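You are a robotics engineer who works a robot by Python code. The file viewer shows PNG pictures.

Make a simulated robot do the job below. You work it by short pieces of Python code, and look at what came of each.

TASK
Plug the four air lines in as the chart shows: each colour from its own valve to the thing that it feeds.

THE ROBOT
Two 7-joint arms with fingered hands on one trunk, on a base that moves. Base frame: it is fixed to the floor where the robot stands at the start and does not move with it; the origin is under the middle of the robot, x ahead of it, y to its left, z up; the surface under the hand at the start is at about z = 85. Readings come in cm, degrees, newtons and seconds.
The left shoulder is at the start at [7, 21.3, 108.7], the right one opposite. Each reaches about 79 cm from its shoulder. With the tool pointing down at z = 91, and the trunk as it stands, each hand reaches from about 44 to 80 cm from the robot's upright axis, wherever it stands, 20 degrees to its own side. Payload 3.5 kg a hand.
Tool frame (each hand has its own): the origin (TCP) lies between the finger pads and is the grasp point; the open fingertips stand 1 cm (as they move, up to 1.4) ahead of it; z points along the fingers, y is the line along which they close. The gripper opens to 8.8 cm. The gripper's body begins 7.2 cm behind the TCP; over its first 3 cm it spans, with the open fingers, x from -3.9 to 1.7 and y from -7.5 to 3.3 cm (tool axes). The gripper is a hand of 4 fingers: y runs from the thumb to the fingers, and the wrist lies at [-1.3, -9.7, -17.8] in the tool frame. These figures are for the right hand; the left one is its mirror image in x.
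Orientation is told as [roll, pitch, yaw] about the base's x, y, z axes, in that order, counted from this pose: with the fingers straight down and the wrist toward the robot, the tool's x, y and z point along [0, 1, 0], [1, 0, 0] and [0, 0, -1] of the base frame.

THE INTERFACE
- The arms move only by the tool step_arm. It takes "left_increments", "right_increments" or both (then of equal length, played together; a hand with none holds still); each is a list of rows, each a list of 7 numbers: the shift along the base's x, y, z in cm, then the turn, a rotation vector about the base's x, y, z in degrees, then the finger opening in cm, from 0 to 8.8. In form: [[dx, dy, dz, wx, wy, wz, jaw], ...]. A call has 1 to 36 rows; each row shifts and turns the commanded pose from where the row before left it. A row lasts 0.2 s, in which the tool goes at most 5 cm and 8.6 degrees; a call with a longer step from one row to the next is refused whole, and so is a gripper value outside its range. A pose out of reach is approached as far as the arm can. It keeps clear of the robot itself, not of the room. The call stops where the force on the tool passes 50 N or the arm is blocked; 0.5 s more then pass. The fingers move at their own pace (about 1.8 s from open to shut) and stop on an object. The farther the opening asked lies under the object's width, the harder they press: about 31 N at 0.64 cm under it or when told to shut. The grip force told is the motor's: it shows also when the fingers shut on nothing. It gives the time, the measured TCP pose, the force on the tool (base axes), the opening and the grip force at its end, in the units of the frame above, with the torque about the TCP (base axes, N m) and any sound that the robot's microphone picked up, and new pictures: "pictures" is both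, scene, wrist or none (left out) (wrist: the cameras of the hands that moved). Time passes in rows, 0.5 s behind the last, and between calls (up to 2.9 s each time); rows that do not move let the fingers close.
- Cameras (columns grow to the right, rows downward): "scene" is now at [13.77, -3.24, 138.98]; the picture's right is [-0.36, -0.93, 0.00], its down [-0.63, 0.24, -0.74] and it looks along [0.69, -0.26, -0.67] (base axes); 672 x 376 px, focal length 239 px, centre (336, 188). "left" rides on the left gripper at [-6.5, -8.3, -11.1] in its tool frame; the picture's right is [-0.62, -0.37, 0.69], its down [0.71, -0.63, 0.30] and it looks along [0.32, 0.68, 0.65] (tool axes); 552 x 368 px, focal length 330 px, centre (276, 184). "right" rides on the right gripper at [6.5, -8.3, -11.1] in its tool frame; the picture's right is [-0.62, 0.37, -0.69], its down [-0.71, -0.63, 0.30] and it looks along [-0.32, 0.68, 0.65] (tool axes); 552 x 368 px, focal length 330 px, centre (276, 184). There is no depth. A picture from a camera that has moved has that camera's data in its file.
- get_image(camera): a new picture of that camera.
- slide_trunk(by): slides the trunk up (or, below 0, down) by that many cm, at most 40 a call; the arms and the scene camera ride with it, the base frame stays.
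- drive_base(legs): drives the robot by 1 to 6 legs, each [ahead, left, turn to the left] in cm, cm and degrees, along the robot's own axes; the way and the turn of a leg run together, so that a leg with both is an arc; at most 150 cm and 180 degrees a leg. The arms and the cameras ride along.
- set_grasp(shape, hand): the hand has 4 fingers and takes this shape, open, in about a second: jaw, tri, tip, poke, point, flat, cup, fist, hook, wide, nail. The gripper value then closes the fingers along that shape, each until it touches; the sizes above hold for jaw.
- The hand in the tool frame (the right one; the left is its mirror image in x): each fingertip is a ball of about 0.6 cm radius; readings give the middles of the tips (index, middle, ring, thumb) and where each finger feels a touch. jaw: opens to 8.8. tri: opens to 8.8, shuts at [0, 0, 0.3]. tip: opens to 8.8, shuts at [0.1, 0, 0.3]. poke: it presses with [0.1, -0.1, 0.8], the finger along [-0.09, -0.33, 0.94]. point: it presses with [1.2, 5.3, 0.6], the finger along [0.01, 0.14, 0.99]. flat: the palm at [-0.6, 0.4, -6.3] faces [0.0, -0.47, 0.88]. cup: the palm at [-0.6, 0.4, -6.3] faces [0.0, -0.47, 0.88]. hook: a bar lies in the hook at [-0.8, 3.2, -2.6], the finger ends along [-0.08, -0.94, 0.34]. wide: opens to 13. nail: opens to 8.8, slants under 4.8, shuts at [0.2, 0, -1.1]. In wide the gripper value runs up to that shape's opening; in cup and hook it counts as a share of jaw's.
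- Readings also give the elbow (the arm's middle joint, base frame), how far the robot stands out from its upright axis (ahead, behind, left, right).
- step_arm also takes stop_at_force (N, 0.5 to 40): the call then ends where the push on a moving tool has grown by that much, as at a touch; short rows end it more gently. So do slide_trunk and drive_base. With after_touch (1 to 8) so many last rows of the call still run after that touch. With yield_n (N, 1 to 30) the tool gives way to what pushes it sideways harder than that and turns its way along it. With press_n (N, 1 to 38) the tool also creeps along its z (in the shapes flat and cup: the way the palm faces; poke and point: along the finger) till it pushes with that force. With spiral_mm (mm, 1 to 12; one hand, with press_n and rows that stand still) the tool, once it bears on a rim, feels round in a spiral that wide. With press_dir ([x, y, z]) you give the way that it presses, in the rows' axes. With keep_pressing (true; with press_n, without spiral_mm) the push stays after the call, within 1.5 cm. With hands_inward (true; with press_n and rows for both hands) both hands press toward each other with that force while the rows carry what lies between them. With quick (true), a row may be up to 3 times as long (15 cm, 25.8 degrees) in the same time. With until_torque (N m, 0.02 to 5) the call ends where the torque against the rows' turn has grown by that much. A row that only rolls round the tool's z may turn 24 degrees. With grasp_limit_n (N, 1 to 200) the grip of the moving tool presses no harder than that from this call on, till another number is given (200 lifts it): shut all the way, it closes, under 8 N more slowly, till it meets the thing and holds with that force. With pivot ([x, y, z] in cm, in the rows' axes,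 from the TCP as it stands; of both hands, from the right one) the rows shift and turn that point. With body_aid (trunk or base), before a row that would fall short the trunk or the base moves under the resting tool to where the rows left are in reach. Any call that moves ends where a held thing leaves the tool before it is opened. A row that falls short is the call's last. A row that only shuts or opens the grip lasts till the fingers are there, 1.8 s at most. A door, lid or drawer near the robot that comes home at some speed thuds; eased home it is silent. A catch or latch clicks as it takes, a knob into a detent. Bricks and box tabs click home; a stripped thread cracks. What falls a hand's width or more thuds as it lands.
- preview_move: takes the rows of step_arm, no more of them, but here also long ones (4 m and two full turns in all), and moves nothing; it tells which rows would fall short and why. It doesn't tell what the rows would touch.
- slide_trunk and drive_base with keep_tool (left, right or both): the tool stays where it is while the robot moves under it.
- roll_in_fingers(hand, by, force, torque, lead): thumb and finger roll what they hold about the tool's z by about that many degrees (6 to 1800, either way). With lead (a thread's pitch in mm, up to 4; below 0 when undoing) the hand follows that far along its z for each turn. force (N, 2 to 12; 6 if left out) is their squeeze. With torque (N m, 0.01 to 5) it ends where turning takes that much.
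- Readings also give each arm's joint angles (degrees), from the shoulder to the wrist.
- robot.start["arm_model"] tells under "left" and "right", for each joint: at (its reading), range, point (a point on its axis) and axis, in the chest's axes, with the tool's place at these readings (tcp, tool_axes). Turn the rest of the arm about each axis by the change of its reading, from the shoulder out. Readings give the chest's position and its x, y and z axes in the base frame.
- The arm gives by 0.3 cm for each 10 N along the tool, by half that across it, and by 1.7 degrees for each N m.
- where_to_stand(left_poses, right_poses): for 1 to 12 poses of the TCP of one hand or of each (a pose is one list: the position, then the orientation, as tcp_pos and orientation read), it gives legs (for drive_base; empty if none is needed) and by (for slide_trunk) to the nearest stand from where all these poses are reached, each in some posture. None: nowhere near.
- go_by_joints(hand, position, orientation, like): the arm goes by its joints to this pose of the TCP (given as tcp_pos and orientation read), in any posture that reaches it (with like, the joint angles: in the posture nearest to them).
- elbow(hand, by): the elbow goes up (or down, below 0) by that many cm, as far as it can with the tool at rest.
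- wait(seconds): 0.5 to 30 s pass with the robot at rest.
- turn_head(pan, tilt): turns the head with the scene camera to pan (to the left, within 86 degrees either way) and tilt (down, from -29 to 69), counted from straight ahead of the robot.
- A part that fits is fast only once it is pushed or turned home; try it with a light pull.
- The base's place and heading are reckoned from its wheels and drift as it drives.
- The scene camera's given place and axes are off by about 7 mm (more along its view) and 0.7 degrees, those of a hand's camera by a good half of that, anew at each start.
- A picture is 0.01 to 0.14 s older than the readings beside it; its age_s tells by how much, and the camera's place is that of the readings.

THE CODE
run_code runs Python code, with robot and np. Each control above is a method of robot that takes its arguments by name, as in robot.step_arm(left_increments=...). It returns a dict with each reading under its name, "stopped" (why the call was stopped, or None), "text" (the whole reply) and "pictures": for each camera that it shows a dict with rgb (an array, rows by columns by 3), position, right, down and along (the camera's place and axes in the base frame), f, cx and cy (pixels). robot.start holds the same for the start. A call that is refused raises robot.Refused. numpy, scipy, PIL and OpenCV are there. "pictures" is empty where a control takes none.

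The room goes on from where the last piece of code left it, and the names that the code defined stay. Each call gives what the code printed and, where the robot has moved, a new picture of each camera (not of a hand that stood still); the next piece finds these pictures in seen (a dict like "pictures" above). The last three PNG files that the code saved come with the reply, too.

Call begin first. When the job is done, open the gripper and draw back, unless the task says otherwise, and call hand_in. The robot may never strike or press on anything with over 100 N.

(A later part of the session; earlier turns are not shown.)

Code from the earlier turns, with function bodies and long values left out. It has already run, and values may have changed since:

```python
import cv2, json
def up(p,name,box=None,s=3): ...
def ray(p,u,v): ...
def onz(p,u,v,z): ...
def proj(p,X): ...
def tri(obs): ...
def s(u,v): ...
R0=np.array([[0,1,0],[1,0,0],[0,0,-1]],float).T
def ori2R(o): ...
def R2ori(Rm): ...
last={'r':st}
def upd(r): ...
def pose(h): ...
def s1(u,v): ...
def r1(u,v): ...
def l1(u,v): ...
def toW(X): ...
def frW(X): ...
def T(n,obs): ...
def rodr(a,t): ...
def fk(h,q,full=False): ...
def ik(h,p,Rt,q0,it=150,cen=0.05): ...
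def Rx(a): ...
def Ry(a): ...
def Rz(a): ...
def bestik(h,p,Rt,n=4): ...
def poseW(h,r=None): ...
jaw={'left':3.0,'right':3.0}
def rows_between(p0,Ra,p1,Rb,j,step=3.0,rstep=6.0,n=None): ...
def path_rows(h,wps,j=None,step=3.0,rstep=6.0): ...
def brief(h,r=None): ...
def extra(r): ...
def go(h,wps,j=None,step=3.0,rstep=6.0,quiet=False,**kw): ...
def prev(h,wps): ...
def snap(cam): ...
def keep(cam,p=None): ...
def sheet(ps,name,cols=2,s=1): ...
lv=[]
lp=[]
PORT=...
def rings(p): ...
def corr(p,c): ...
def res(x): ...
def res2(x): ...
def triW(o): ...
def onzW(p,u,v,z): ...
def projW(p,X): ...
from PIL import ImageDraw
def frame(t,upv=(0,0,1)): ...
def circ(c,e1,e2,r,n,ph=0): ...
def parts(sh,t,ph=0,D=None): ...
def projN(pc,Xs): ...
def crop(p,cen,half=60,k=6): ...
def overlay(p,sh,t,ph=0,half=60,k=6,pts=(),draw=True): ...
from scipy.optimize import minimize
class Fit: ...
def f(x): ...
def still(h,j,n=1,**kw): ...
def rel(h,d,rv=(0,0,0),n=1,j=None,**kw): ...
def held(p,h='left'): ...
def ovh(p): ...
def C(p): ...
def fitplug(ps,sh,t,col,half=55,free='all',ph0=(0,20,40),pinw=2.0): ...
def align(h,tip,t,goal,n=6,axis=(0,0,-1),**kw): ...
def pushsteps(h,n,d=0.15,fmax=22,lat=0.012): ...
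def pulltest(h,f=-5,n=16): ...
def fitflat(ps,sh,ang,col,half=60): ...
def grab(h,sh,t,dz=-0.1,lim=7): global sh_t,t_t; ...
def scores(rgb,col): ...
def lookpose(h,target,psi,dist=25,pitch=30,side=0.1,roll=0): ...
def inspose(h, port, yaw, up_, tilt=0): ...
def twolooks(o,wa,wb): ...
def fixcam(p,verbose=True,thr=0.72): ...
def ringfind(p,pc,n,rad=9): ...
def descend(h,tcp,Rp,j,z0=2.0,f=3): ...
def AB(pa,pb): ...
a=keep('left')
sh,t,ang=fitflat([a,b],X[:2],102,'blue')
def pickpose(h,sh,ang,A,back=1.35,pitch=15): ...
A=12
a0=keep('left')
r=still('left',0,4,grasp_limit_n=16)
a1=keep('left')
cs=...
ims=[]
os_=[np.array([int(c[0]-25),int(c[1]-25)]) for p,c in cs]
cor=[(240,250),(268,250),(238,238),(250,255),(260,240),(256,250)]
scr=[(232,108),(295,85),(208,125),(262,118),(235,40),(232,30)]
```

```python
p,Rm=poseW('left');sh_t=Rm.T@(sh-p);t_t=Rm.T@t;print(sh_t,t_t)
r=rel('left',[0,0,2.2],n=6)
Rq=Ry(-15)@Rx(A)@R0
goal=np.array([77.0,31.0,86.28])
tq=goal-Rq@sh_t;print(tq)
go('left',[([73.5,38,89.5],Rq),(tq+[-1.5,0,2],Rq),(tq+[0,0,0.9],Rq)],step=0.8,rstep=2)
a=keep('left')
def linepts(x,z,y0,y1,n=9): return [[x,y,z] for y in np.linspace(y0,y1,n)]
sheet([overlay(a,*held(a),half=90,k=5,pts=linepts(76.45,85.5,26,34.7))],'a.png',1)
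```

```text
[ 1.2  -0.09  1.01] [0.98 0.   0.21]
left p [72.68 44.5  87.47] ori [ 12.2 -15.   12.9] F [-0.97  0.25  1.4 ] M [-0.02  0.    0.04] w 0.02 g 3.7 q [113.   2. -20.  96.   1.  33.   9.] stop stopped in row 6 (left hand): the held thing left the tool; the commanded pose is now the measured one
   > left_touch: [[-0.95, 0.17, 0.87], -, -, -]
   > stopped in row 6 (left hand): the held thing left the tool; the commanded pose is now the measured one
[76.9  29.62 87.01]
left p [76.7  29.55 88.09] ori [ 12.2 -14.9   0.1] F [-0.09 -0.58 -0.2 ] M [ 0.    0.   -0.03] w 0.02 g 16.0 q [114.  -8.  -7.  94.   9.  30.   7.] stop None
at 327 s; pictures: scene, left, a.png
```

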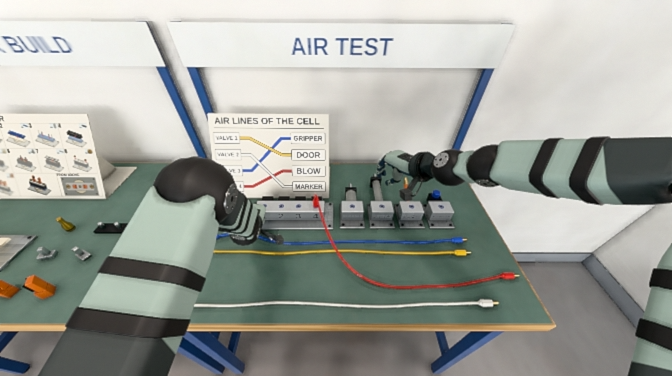

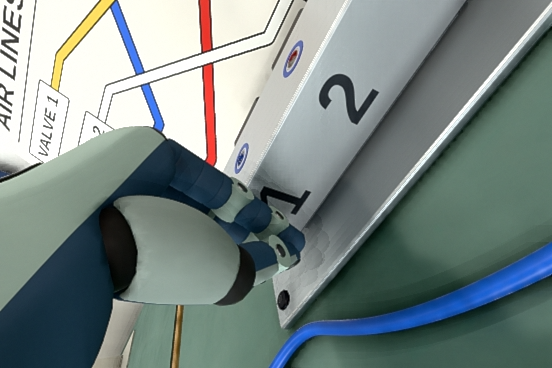

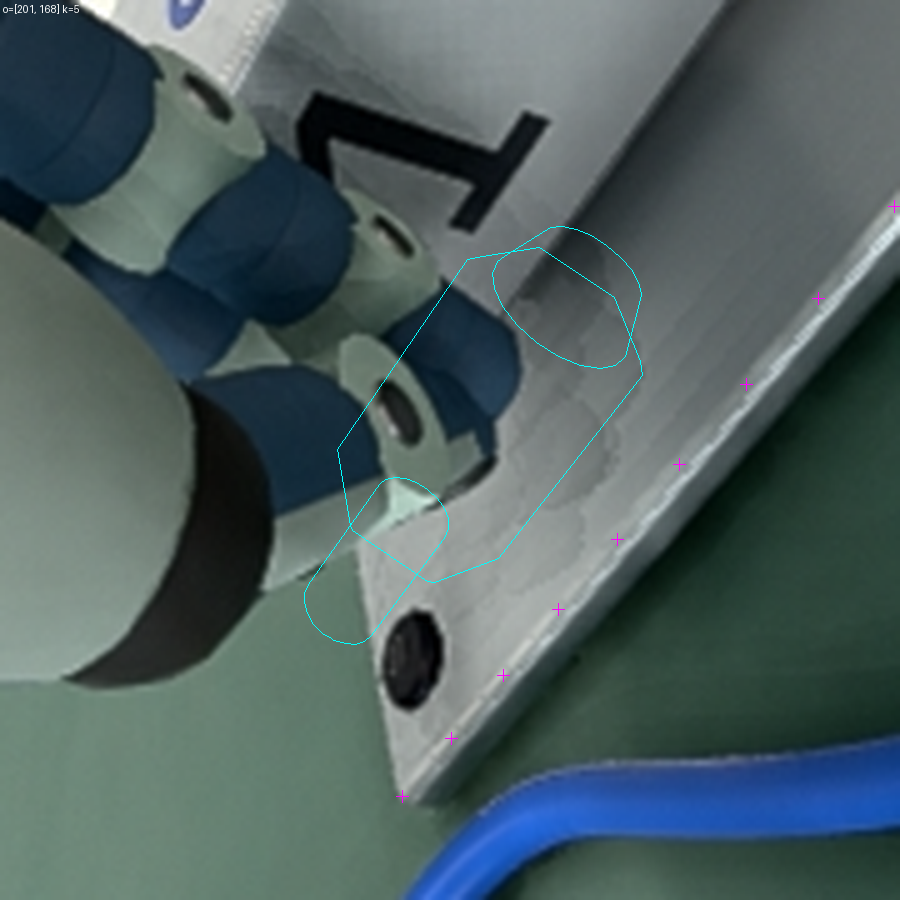

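```python
go('left',[([74,31,93],Rq),([70.5,46,94],R0)],j=2.6)
a=keep('left')
go('left',[([70,42,90.5],Rz(10)@Ry(-25)@R0)])
b=keep('left')
sh,t,ang=fitflat([a,b],sh[:2],ang,'blue')
def hosepts(sh,t,z,ds=(0.5,1,1.5,2,2.5,3,4)): return [[*(sh-(3.25+d)*t)[:2],z] for d in ds]
sheet([overlay(p,sh,t,half=100,k=4,pts=hosepts(sh,t,85.75)) for p in (a,b)],'a.png')
```

```text
left p [70.45 45.98 93.83] ori [-0.2 -0.1 -0.2] F [ 0.63 -0.5   0.3 ] M [0.   0.02 0.02] w 2.58 g 0.0 q [127.  18. -27.  91. -27.   1. -19.] stop None
left p [70.16 41.87 90.57] ori [ -0.2 -25.    9.9] F [0.3  0.34 0.  ] M [-0.01  0.02 -0.01] w 2.58 g 0.1 q [120.  19. -18. 108. -27.  50. -22.] stop None
Traceback (most recent call last):
  File "code65", line 6, in <module>
    sh,t,ang=fitflat([a,b],sh[:2],ang,'blue')
             ~~~~~~~^^^^^^^^^^^^^^^^^^^^^^^^^
  File "code35", line 9, in fitflat
    x=nm(f,[sh[0],sh[1],ang],[.4,.4,6],3,200)
TypeError: 'str' object is not callable
at 332 s; pictures: scene, left
```

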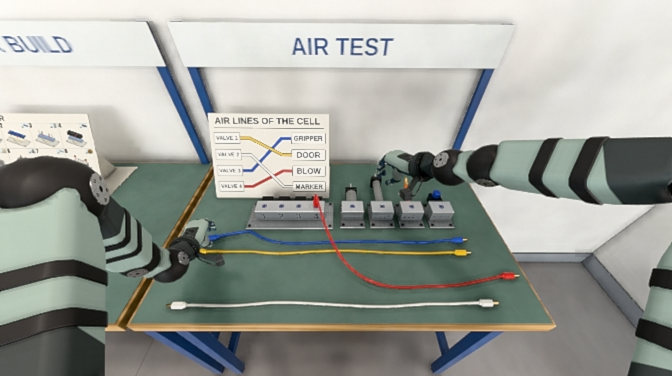

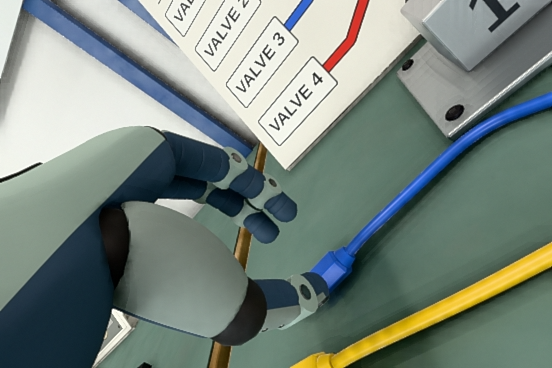

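```python
def nm(f,x0,stp,n=2,it=600):
    x=np.array(x0,float)
    for i in range(n):
        sim=np.vstack([x]+[x+np.eye(len(x))[k]*stp[k]/(1+i) for k in range(len(x))])
        x=minimize(f,x,method='Nelder-Mead',options=dict(initial_simplex=sim,maxfev=it,xatol=1e-3,fatol=1e-2)).x
    return x
sh,t,ang=fitflat([a,b],sh[:2],ang,'blue')
def hosepts(sh,t,z,ds=(0.5,1,1.5,2,2.5,3,4)): return [[*(sh-(3.25+d)*t)[:2],z] for d in ds]
sheet([overlay(p,sh,t,half=100,k=4,pts=hosepts(sh,t,85.75)) for p in (a,b)],'a.png')
```

```text
fit [72.34 45.59 85.75] 103.65195973180474
at 332 s; pictures: a.png
```

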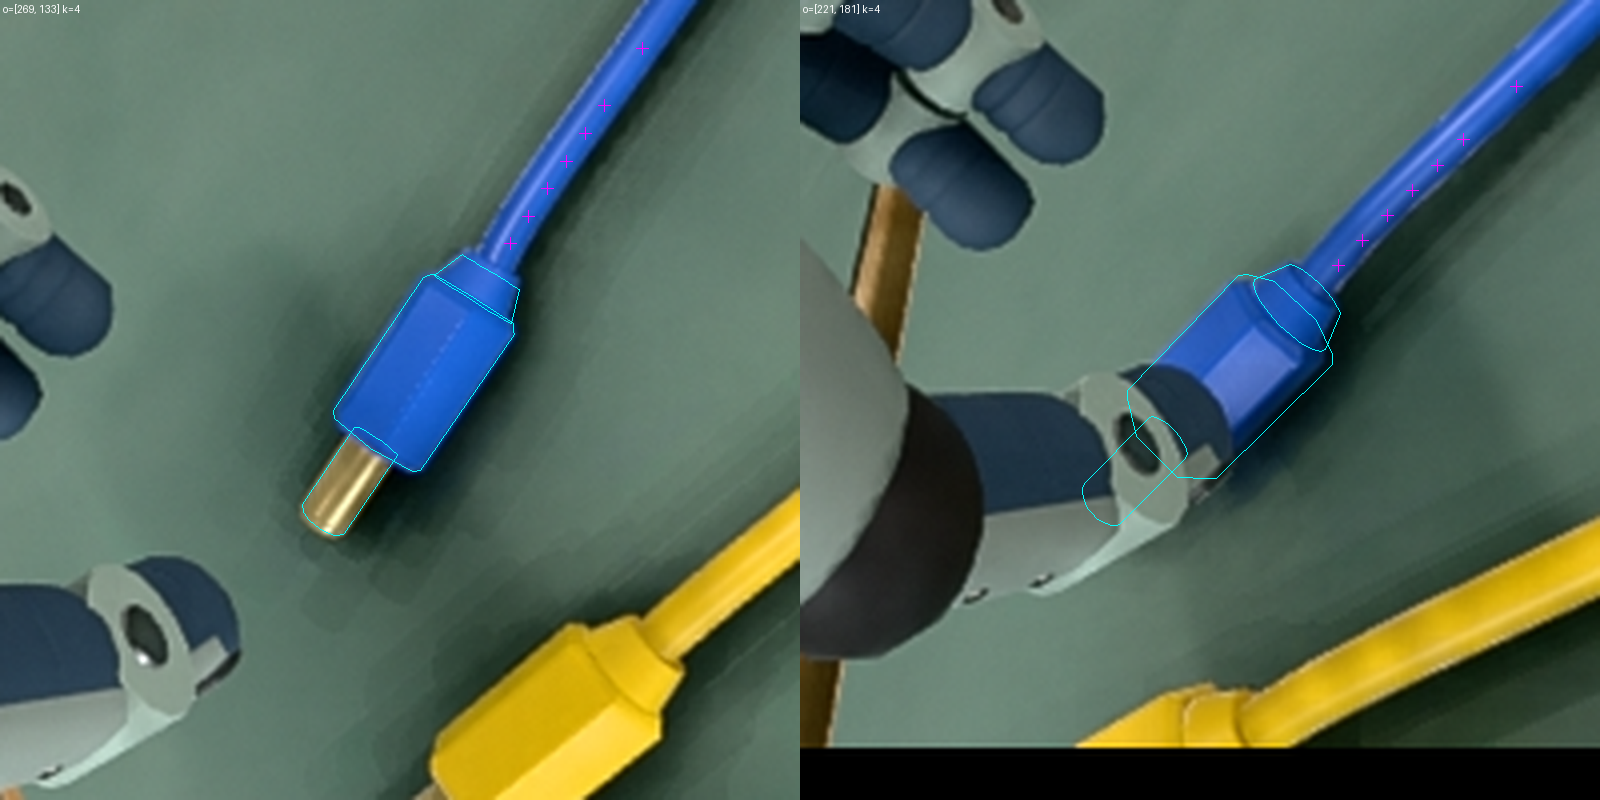

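```python
A=3
tcp,Rp=pickpose('left',sh,ang,A,back=4.75,pitch=0);tcp[2]=86.1;print(tcp)
go('left',[(tcp+[0,0,3.5],Rp)],j=2.0,quiet=True)
r=descend('left',tcp,Rp,2.0)
grab('left',sh,t,dz=-0.15,lim=8)
```

```text
[73.51 40.97 86.1 ]
left p [73.71 41.07 86.15] ori [ 3.2 -0.2 13.5] F [ 0.71 -1.22 -0.3 ] M [ 0.03 -0.01  0.02] w 1.95 g 0.0 q [115.  13.  -9.  86.  -1.   9.  -2.] stop stopped in row 14 (left hand): the force on the tool changed by as much as was asked; the commanded pose now lies on the row's line, as far along as the tool got
   > stopped in row 14 (left hand): the force on the tool changed by as much as was asked; the commanded pose now lies on the row's line, as far along as the tool got
[array([75.52, 40.64, 85.81]), array([72.04, 40.72, 85.82])]
left p [73.68 41.02 86.13] ori [ 3.1 -0.4 13.5] F [ 0.3 -0.2  4.1] M [-0.04  0.04 -0.02] w 2.01 g 0.0 q [115.  13.  -9.  86.  -1.  10.  -2.] stop None
   > left_touch: [[-1.09, 1.67, 0.99], -, -, [-0.28, -1.91, 1.01]]
left p [73.54 40.86 86.08] ori [ 3.1 -0.1 13.5] F [-3.49 -0.98  6.4 ] M [-0.04  0.15 -0.02] w 0.0 g 7.7 q [115.  13.  -9.  86.  -1.   9.  -2.] stop None
   > left_mean force: [-2.15, -0.24, 5.52]
   > left_touch: [-, -, -, [-0.17, -1.59, 1.16]]
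   > right_mean force: [-0.23, 0.17, -0.19]
[[-0.87, 0.43, 0.38], [0.68, 0.37, 0.48], [2.1, -0.56, -4.7], [0.0, -1.13, 0.51]]
[ 4.86 -0.1   0.59] [ 1.   -0.    0.05]
left p [73.71 40.58 88.84] ori [ 3.2 -0.4 13.5] F [ 0.04 -0.09 -0.1 ] M [-0.02  0.02 -0.01] w 0.0 g 7.7 q [120.  12.  -9.  89.  -0.   8.  -2.] stop None
[[-0.84, 0.44, 0.42], [0.57, 0.32, 0.52], [2.1, -0.31, -5.47], [0.0, -0.95, 0.52]]
left p [73.71 40.6  88.81] ori [ 3.2 -0.4 13.5] F [ 0.04 -0.09  0.1 ] M [0.   0.   0.03] w 0.0 g 7.9 q [120.  12.  -9.  89.  -0.   8.  -2.] stop None
   > left_mean force: [-0.05, -0.02, -0.25]
   > right_mean force: [0.0, 0.06, 0.03]
[[-0.84, 0.44, 0.42], [0.57, 0.32, 0.52], [2.1, -0.31, -5.47], [0.0, -0.95, 0.52]]
at 347 s; pictures: scene, left, a.png
```

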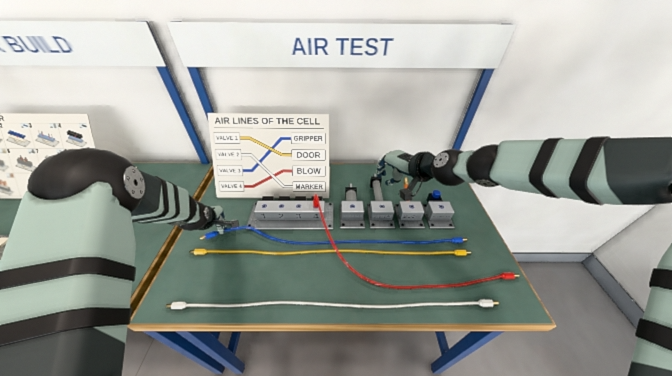

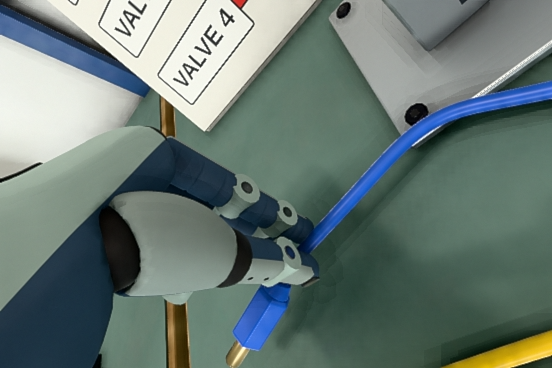

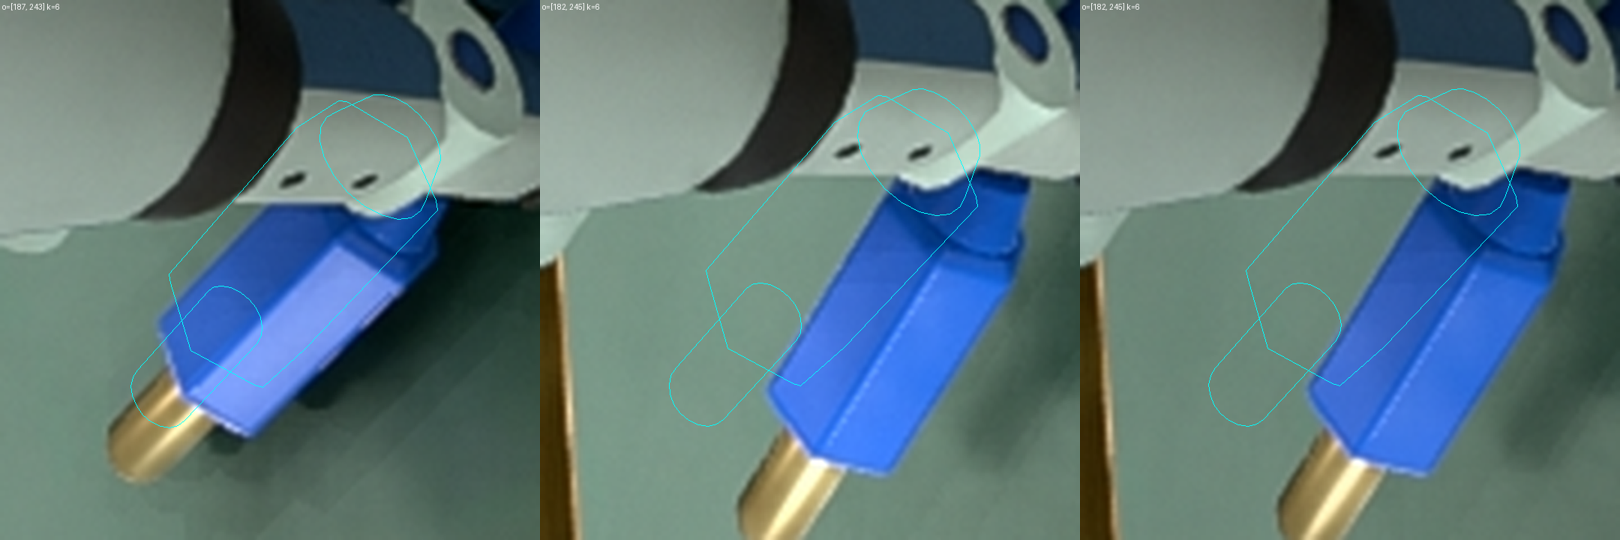

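```python
sh_t=np.array([5.05,-0.3,0.6]);t_t=np.array([1,0,0.05])
tgt,Ri=inspose('left','v3',30,2.5,0);print(tgt)
wp=[([70,37,96],Rz(10)@Rx(-10)@R0),([67,24,101],Rz(20)@Rx(-55)@R0),(tgt+[-5,1,2],Ri),(tgt,Ri)]
prev('left',wp)
r=go('left',wp,step=1.5,rstep=4)
a1=fixcam(keep('left'))
```

```text
[82.36 17.91 99.25]
every row is in reach
left fingertips at the last pose, as now bent (base frame): [[83.5, -14.7, 100.2], [83.4, -14.8, 98.7], [82.0, -8.8, 97.5], [82.2, -15.0, 99.3]]
left p [82.32 17.99 99.26] ori [-87.    0.3  30. ] F [-0.07 -0.35 -0.5 ] M [0.01 0.01 0.01] w 0.0 g 7.6 q [ 94.  28.  28.  78. -48.  31.  16.] stop None
left []
at 354 s; pictures: scene, left
```

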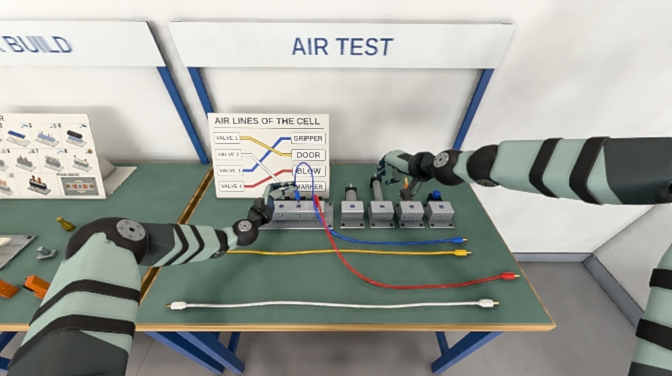

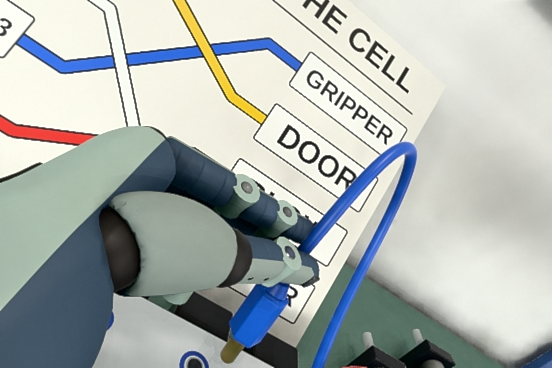

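```python
look=PORT['v3']+[0,0,2.5]
w1=lookpose('right',look,68,29,pitch=28,roll=10,side=0.05);print(w1[0])
go('right',[w1],quiet=True)
b1=fixcam(keep('right'));a1=fixcam(keep('left'))
sh,t=held(a1)
sheet([overlay(p,sh,t,half=60,k=6,pts=[PORT['v3']]) for p in (b1,a1)],'a.png',2)
```

```text
[ 84.05   3.42 102.22]
right [('v2', [0.4, 2.4], 0.8), ('v3', [0.6, 2.8], 0.91)]
left []
at 357 s; pictures: scene, right, a.png
```

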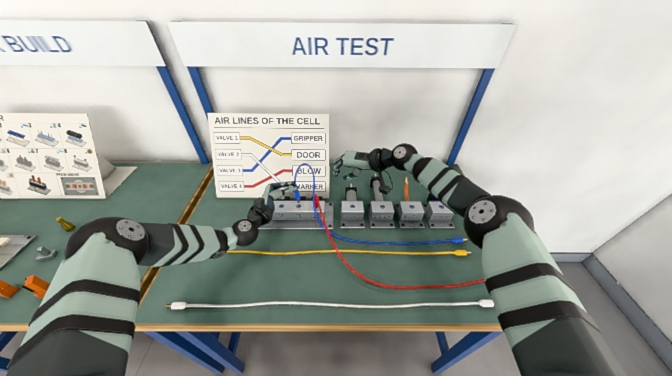

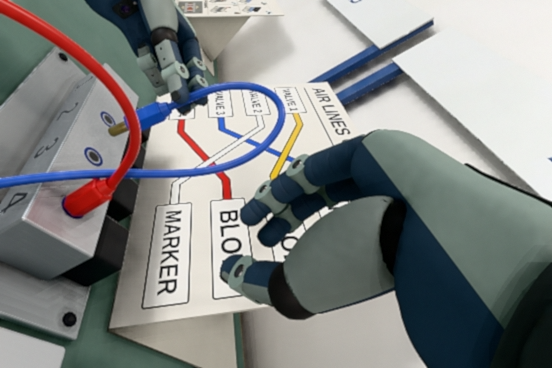

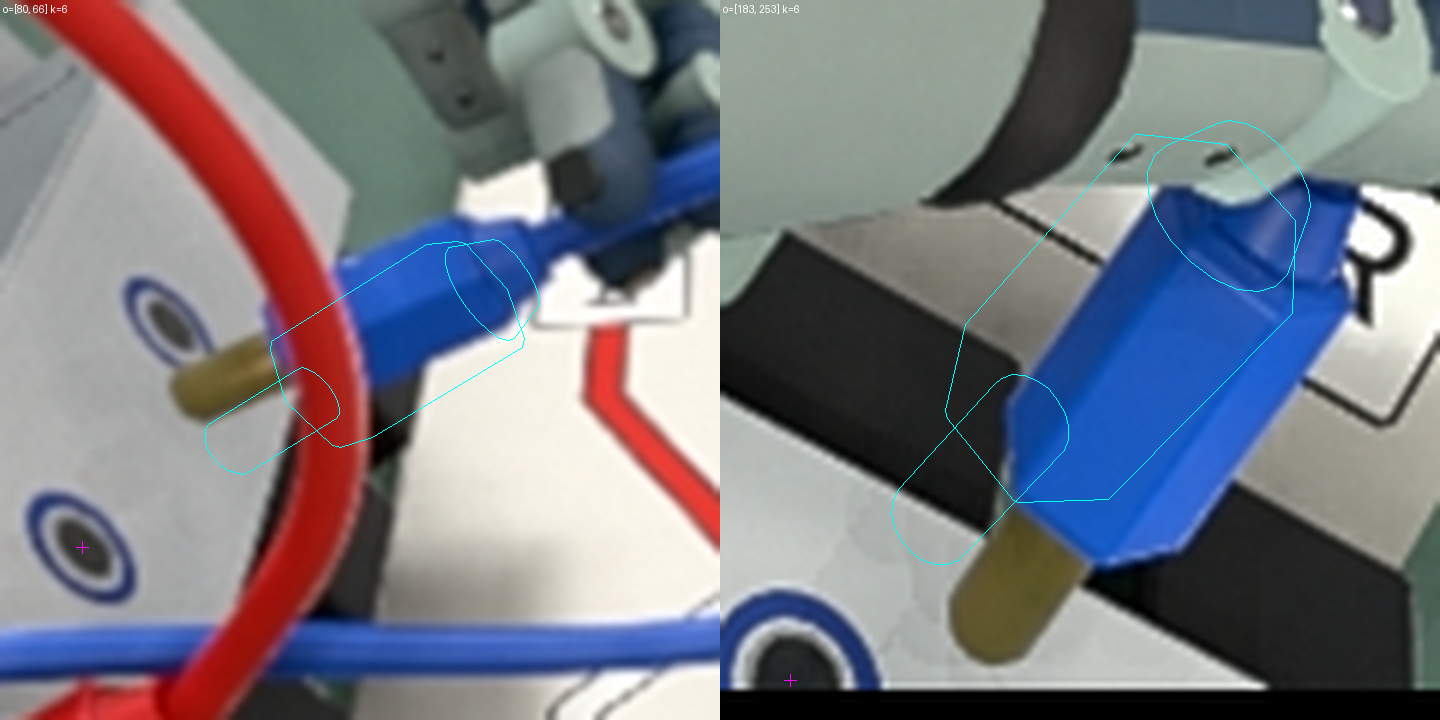

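```python
def brassblob(p,X,col,half=45):
    pc=C(p);c=projN(pc,[X])[0];im,o=crop(p,c,half,2);m,br=scores(np.array(im),col)
    n,lab,stt,cen=cv2.connectedComponentsWithStats(cv2.morphologyEx((br>0.3).astype(np.uint8),cv2.MORPH_OPEN,np.ones((7,7),np.uint8)))
    best=None
    for i in range(1,n):
        if stt[i,4]<120: continue
        d=np.linalg.norm((cen[i]+0.5)/2+o-c)
        if best is None or d<best[0]: best=(d,(cen[i]+0.5)/2+o)
    return best[1]
def autofit(ps,sh,t,col,port=None,init=True,ph0=(0,30),name='a.png',half=55,k=5):
    t=np.array(t,float);t/=np.linalg.norm(t)
    if init:
        X,e=triW([(p,*brassblob(p,np.array(sh)+t*0.9,col)) for p in ps]);sh=X-0.9*t
    s_,t_,ph=fitplug(ps,sh,t,col,ph0=ph0)
    tip=s_+1.6*t_
    print('tip',tip-(PORT[port] if port else 0),'axis',t_,'ph',round(ph))
    sheet([overlay(p,s_,t_,ph,half=half,k=k,pts=[PORT[port]] if port else []) for p in ps],name,len(ps))
    return s_,t_,ph
sh2,t2,ph=autofit([b1,a1],sh,t,'blue','v3',name='b.png')
r=align('left',sh2+1.6*t2,t2,PORT['v3']+[0,0,0.8],n=8)
b1=fixcam(keep('right'));a1=fixcam(keep('left'))
sh2,t2,ph=autofit([b1,a1],PORT['v3']+[0,0,2.4],[0,0,-1],'blue','v3')
```

```text
tip [-1.06 -0.41  3.01] axis [-0.14 -0.08 -0.99] ph -9
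left p [82.37 17.96 97.37] ori [-87.5  -9.4  29.7] F [-0.3  0.2 -1. ] M [ 0.01  0.01 -0.03] w 0.0 g 7.8 q [ 86.  24.  26.  67. -58.  32.   9.] stop None
right [('v2', [1.2, 2.4], 0.88), ('v3', [1.8, 3.0], 0.87)]
left []
tip [-0.16 -0.1   0.79] axis [-0.   -0.01 -1.  ] ph 14
at 360 s; pictures: scene, left, b.png, a.png
```

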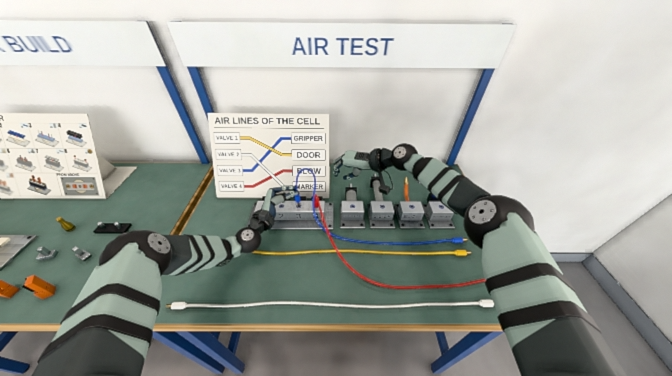

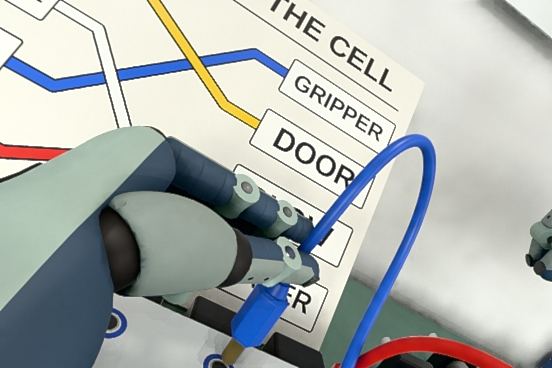

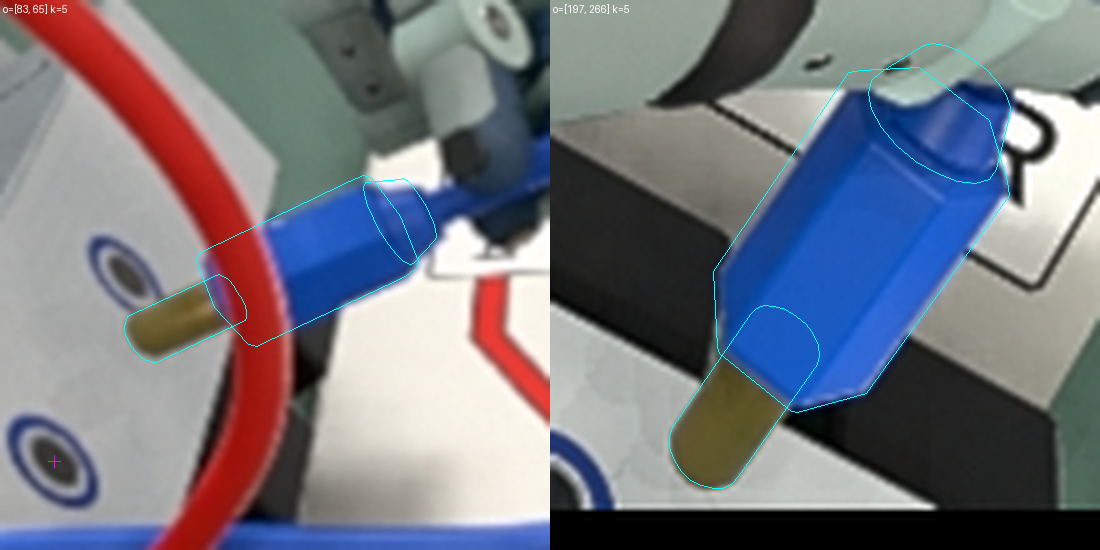

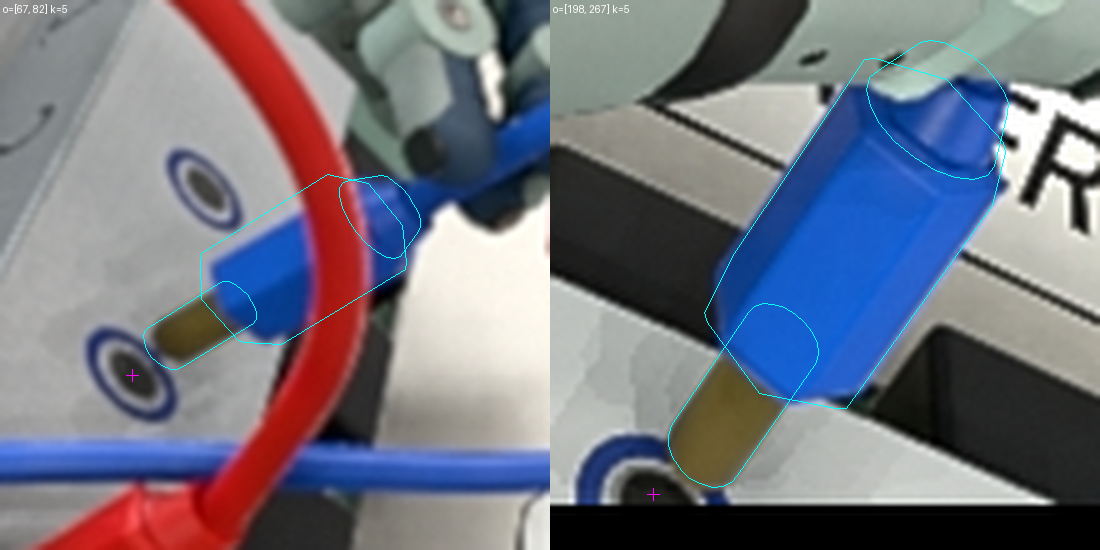

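```python
r=rel('left',[0.12,0.1,-0.55],n=3)
b1=fixcam(keep('right'));a1=fixcam(keep('left'))
sh2,t2,ph=autofit([b1,a1],PORT['v3']+[0,0,1.85],[0,0,-1],'blue','v3',init=False,ph0=(50,),name='b.png')
```

```text
left p [82.59 18.06 96.66] ori [-87.5  -9.4  29.7] F [-0.43  0.26  0.2 ] M [0. 0. 0.] w 0.0 g 7.6 q [ 85.  24.  26.  65. -58.  32.   9.] stop None
right [('v2', [1.2, 2.2], 0.88), ('v3', [1.6, 2.6], 0.85)]
left []
tip [-0.02  0.02  0.29] axis [-0.06  0.01 -1.  ] ph 55
at 361 s; pictures: scene, left, b.png
```

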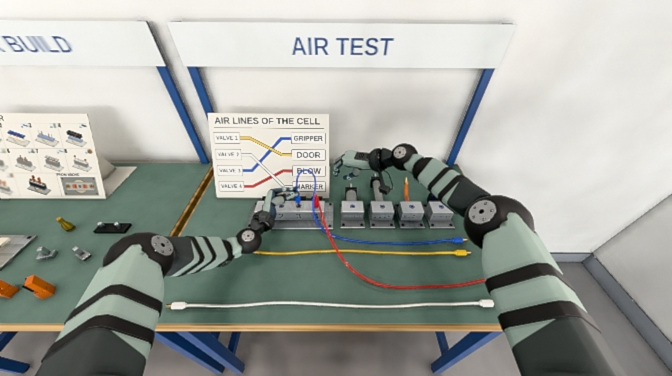

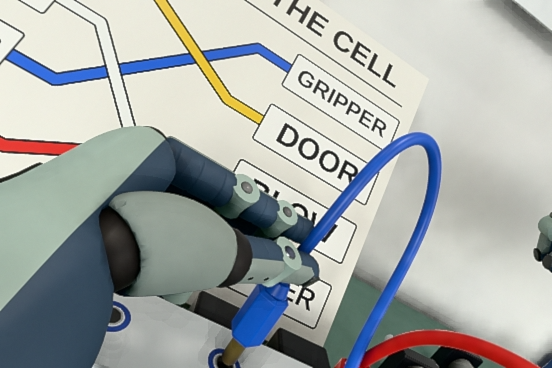

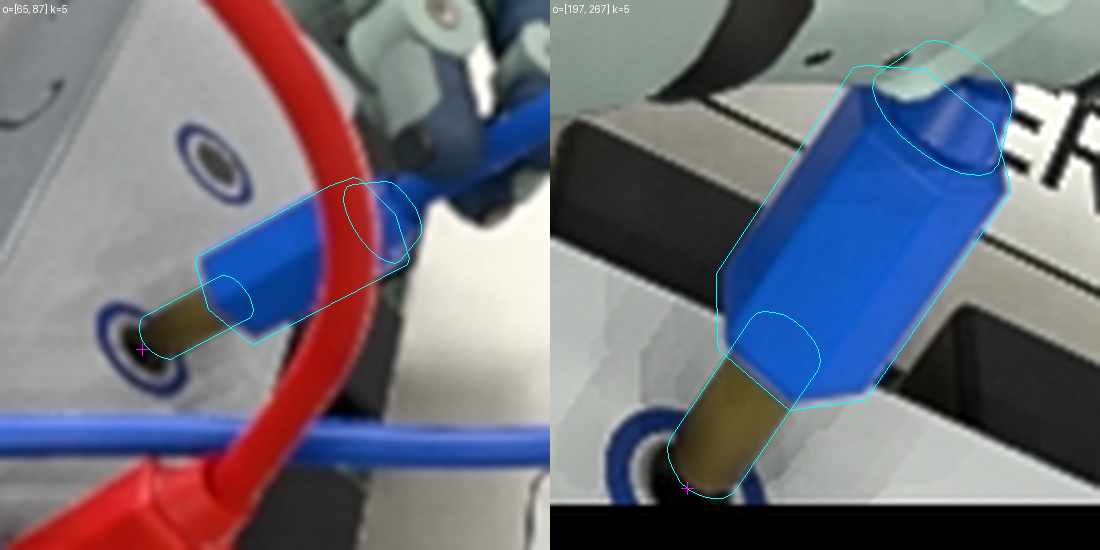

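```python
def lowerwatch(h,o,port,steps=(0.45,0.35,0.35),dxy=(0,0)):
    ims=[];ims2=[]
    for k,d in enumerate(steps):
        dd=np.r_[np.array(dxy)/len(steps),-d]
        r=upd(robot.step_arm(**{h+'_increments':[[*map(float,frW(dd/2)),0,0,0,0]]*2+[[0]*7]*3}))
        print(poseW(h)[0],toW(r[h+'_mean force']),r['stopped'] or '')
        b_=keep(o);a_=keep(h)
        ims.append(overlay(b_,PORT[port]+[0,0,1],[0,0,-1],half=50,k=4,draw=False));ims2.append(overlay(a_,PORT[port]+[0,0,1.5],[0,0,-1],half=66,k=3,draw=False))
        if r['stopped'] or toW(r[h+'_mean force'])[2]>3: break
    sheet(ims+ims2,'a.png',len(ims));return fixcam(b_),fixcam(a_)
b1,a1=lowerwatch('left','right','v3',dxy=(-0.1,0))
```

```text
[82.57 18.   96.45] [0.02 0.38 0.02] 
[82.45 18.15 96.1 ] [0.28 0.33 1.12] 
[82.47 17.96 95.79] [0.08 0.6  3.73] 
right [('v2', [0.2, 2.2], 0.86), ('v3', [0.2, 2.6], 0.77)]
left []
at 364 s; pictures: scene, left, a.png
```

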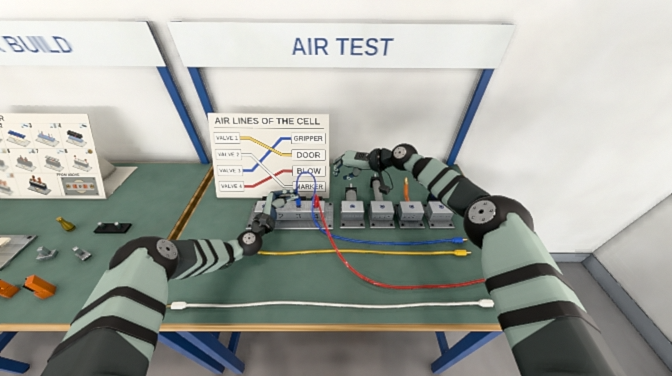

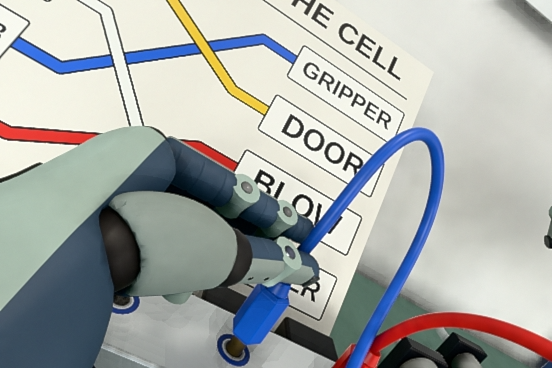

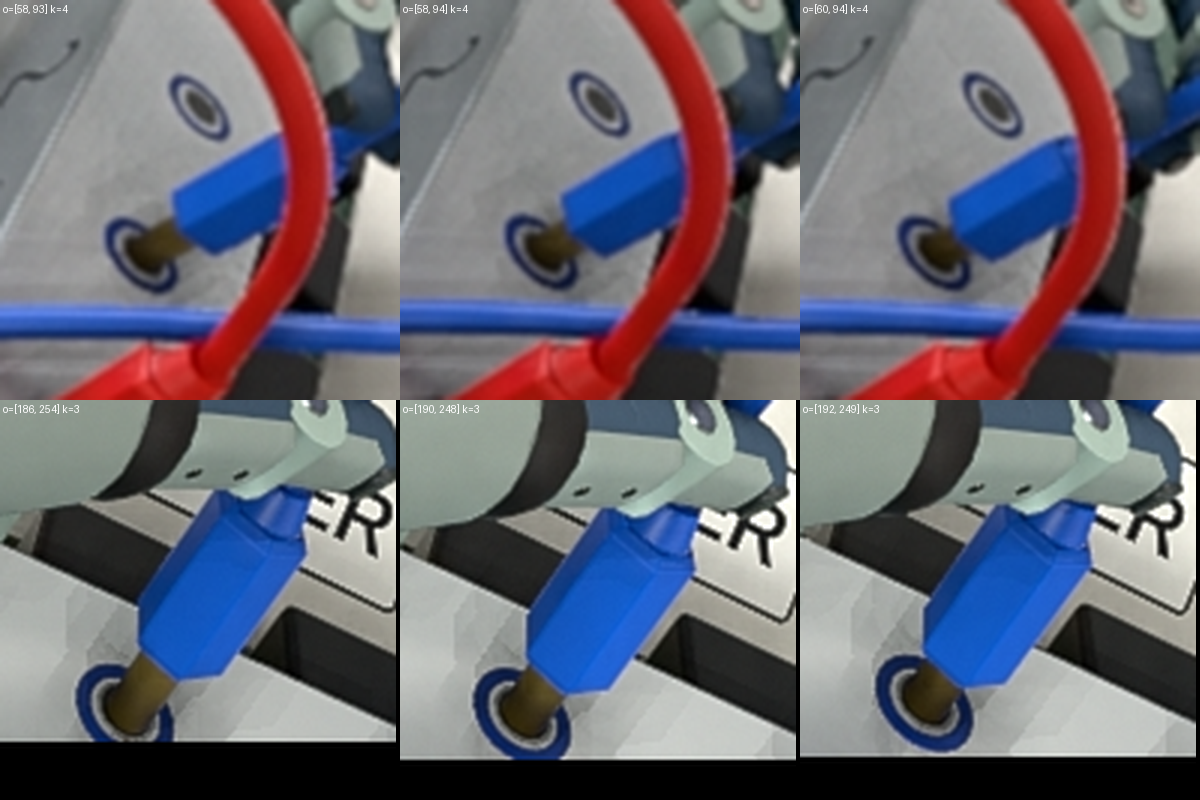

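```python
r=still('left',0,4,grasp_limit_n=20);print(r['left_fingertips'])
r=pushsteps('left',6,d=0.15,fmax=8,lat=0.02)
b1=fixcam(keep('right'));a1=fixcam(keep('left'))
sh2,t2,ph=autofit([b1,a1],PORT['v3']+[0,0,0.8],[0,0,-1],'blue','v3',init=False,ph0=(50,))
```

```text
left p [82.46 17.95 95.76] ori [-87.6  -9.4  29.8] F [-0.47  0.89  4.2 ] M [-0.02  0.01 -0.02] w 0.0 g 20.1 q [ 82.  23.  26.  63. -59.  32.  10.] stop None
   > left_mean force: [0.27, 0.42, 3.99]
   > right_mean force: [-0.07, 0.11, 0.03]
[[-0.84, 0.44, 0.42], [0.71, 0.29, 0.5], [2.1, -0.31, -5.47], [0.0, -0.95, 0.52]]
0 [82.5  17.96 95.57] [0.07 0.51 3.28] 0.0 19.8 [] 
1 [82.35 17.97 95.37] [0.41 0.17 3.62] 0.0 20.5 [] 
2 [82.38 18.02 95.43] [-0.33  0.65  4.93] 0.0 19.7 [] 
3 [82.39 18.1  95.25] [0.44 0.36 5.77] 0.0 19.6 [] 
4 [82.42 17.89 95.19] [0.06 0.37 7.74] 0.0 20.3 [] 
5 [82.39 17.89 95.16] [-0.17  0.56  8.37] 0.0 19.7 [] 
right [('v2', [0.2, 2.0], 0.86)]
left []
tip [ 1.05 -0.56 -1.18] axis [ 0.35 -0.11 -0.93] ph 84
at 369 s; pictures: scene, left, a.png
```

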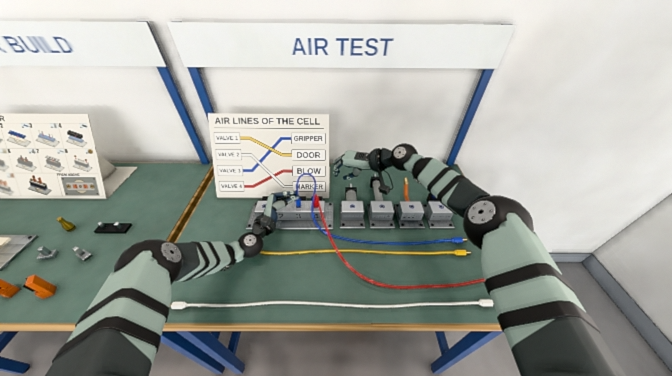

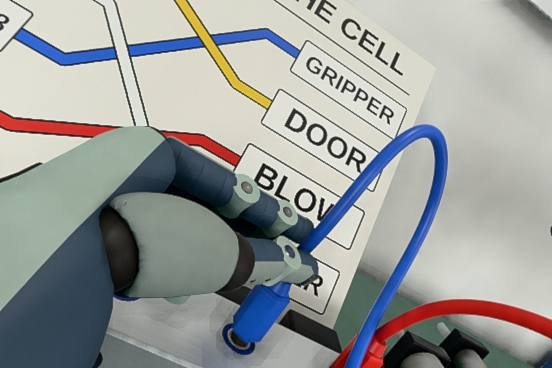

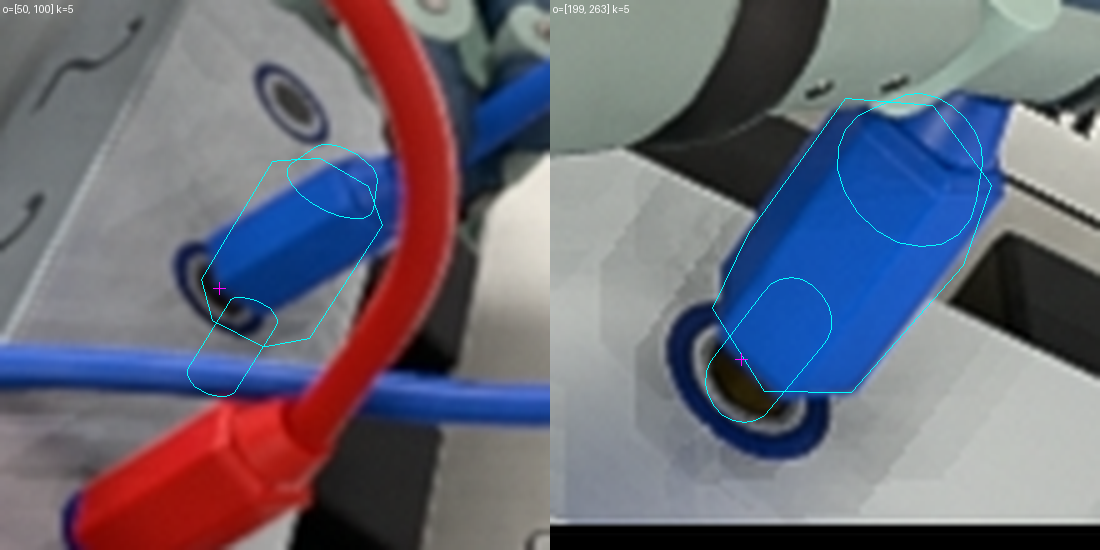

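```python
def pushhome(h,n=16,d=0.15,fmax=25,lat=0.015):
    adj=np.zeros(3);snapped=False;k=0
    for i in range(n):
        rows=[[*map(float,frW(np.array([0,0,-d])+adj)),0,0,0,0],[0]*7,[0]*7]
        r=upd(robot.step_arm(**{h+'_increments':rows}))
        F=toW(r.get(h+'_mean force',r[h+'_force']));p,_=poseW(h)
        snd=[l for l in r['text'].split('\n') if 'heard' in l]
        print(i,p,F,r[h+'_grip_force'],snd,r['stopped'] or '')
        adj=np.clip(np.r_[F[:2],0]*lat,-0.05,0.05)
        if snd: snapped=True
        if snapped:
            k+=1
            if k>1: break
        if F[2]>fmax or r['stopped'] or np.linalg.norm(F[:2])>6: break
    return snapped
r=still('left',0,4,grasp_limit_n=30)
print(pushhome('left',10))
b1=fixcam(keep('right'));a1=keep('left')
sheet([overlay(p,PORT['v3'],[0,0,-1],55,half=55,k=6,pts=[PORT['v3']]) for p in (b1,a1)],'a.png',2)
```

```text
left p [82.49 17.95 95.18] ori [-88.   -9.4  29.9] F [-0.36  0.61  8.5 ] M [-0.04 -0.03  0.02] w 0.0 g 29.6 q [ 81.  23.  27.  61. -59.  32.  10.] stop None
   > left_mean force: [0.5, 0.5, 8.21]
   > right_mean force: [-0.22, -0.45, 0.19]
0 [82.46 17.96 95.17] [1.08 0.56 8.41] 29.9 [] 
1 [82.4  18.03 95.06] [1.5  0.3  9.18] 30.6 [] 
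2 [82.53 18.03 95.09] [-0.17 -0.19 10.3 ] 30.3 [] 
3 [82.36 18.06 94.92] [-0.04  0.71 11.74] 29.9 [] 
4 [82.53 18.02 94.82] [ 0.44  0.18 13.17] 30.0 [] 
5 [82.46 18.05 94.36] [-0.15  0.82 11.38] 30.4 ['heard: snap'] 
6 [82.5  18.12 94.45] [-0.27  0.33 13.01] 30.3 [] 
True
right [('v2', [0.2, 2.0], 0.83)]
at 375 s; pictures: scene, left, a.png
```

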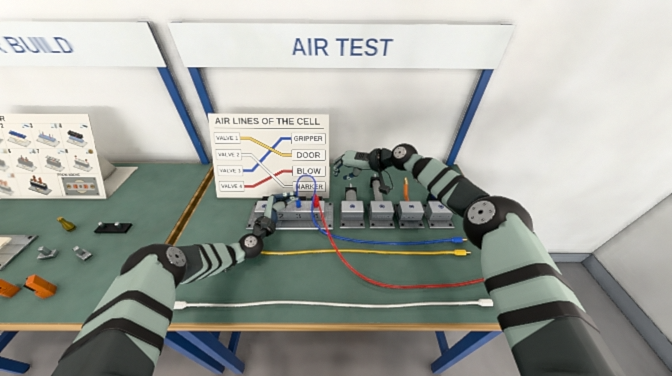

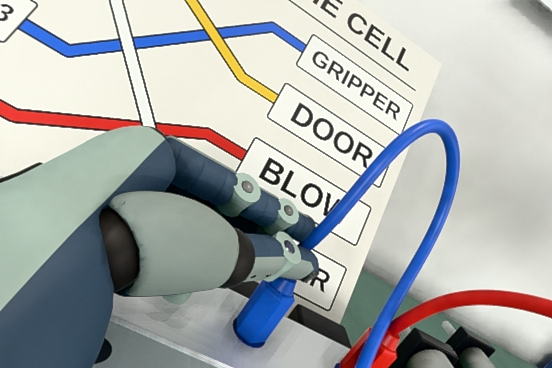

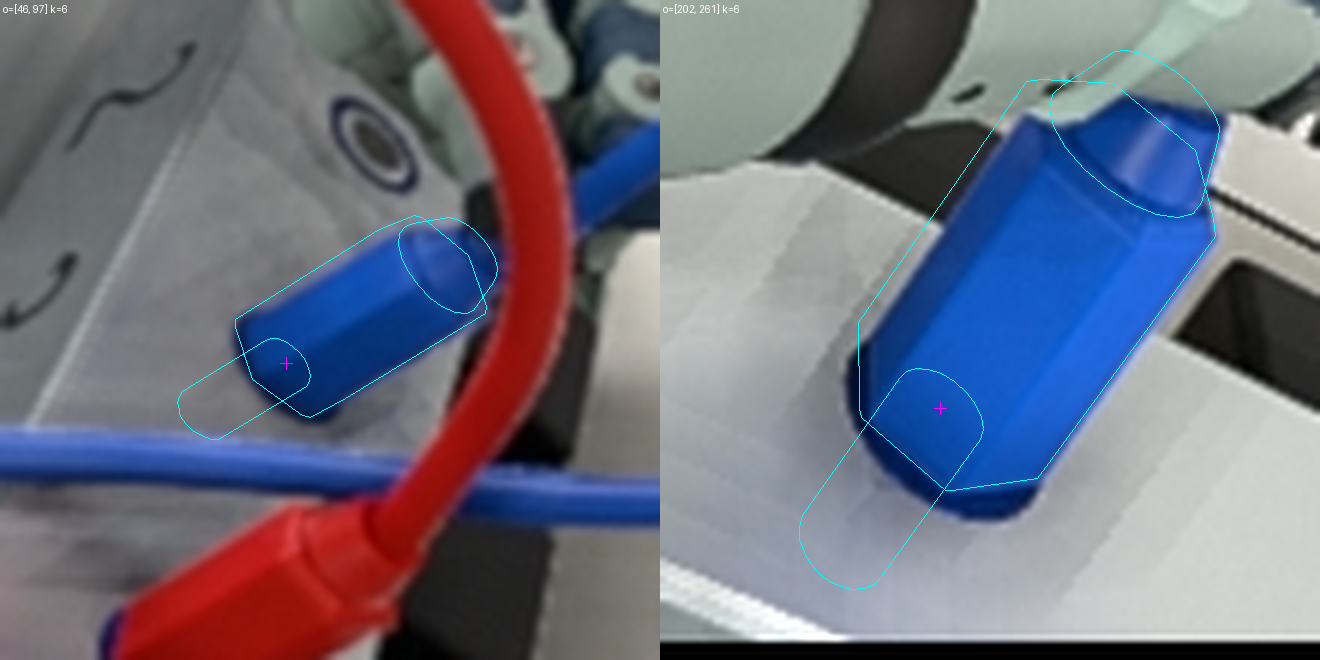

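```python
def pulltest(h,f=-4,n=16):
    for i in range(n):
        F=toW(last['r'].get(h+'_mean force',last['r'][h+'_force']))
        d=0.4 if F[2]>6 else 0.17
        r=upd(robot.step_arm(**{h+'_increments':[[0,0,d,0,0,0,0],[0]*7,[0]*7]}))
        F=toW(r[h+'_mean force']);p,_=poseW(h)
        snd=[l for l in r['text'].split('\n') if 'heard' in l]
        print(i,p,F,snd,r['stopped'] or '')
        if F[2]<f or r['stopped']: break
    return r
def letgo(h,back=5,upz=1.5):
    upd(robot.step_arm(**{h+'_increments':[[0,0,-0.3,0,0,0,0]]}))
    jaw[h]=2.2
    upd(robot.step_arm(**{h+'_increments':[[0,0,0,0,0,0,2.2]]*2}))
    p,Rm=poseW(h);return rel(h,-Rm[:,2]*back+[0,0,upz],n=5)
r=pulltest('left')
letgo('left')
b1=fixcam(keep('right'));a1=keep('left')
sheet([overlay(p,PORT['v3'],[0,0,-1],55,half=55,k=6,pts=[PORT['v3']]) for p in (b1,a1)],'a.png',2)
```

```text
0 [82.49 18.08 94.58] [-0.51  0.35  8.78] [] 
1 [82.53 18.08 94.58] [0.71 1.86 4.32] [] 
2 [82.57 18.06 94.62] [-0.36  1.19  2.18] [] 
3 [82.53 18.13 94.77] [-0.89  0.71 -1.15] [] 
4 [82.61 18.13 94.75] [ 0.93 -0.16 -4.27] [] 
left p [79.99 22.54 96.41] ori [-87.4  -9.3  29.8] F [-0.06  0.41 -0.2 ] M [ 0.02 -0.01 -0.05] w 2.18 g 0.1 q [ 85.  30.  22.  70. -66.  30.   6.] stop None
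right [('v2', [0.2, 3.0], 0.87)]
at 382 s; pictures: scene, left, a.png
```

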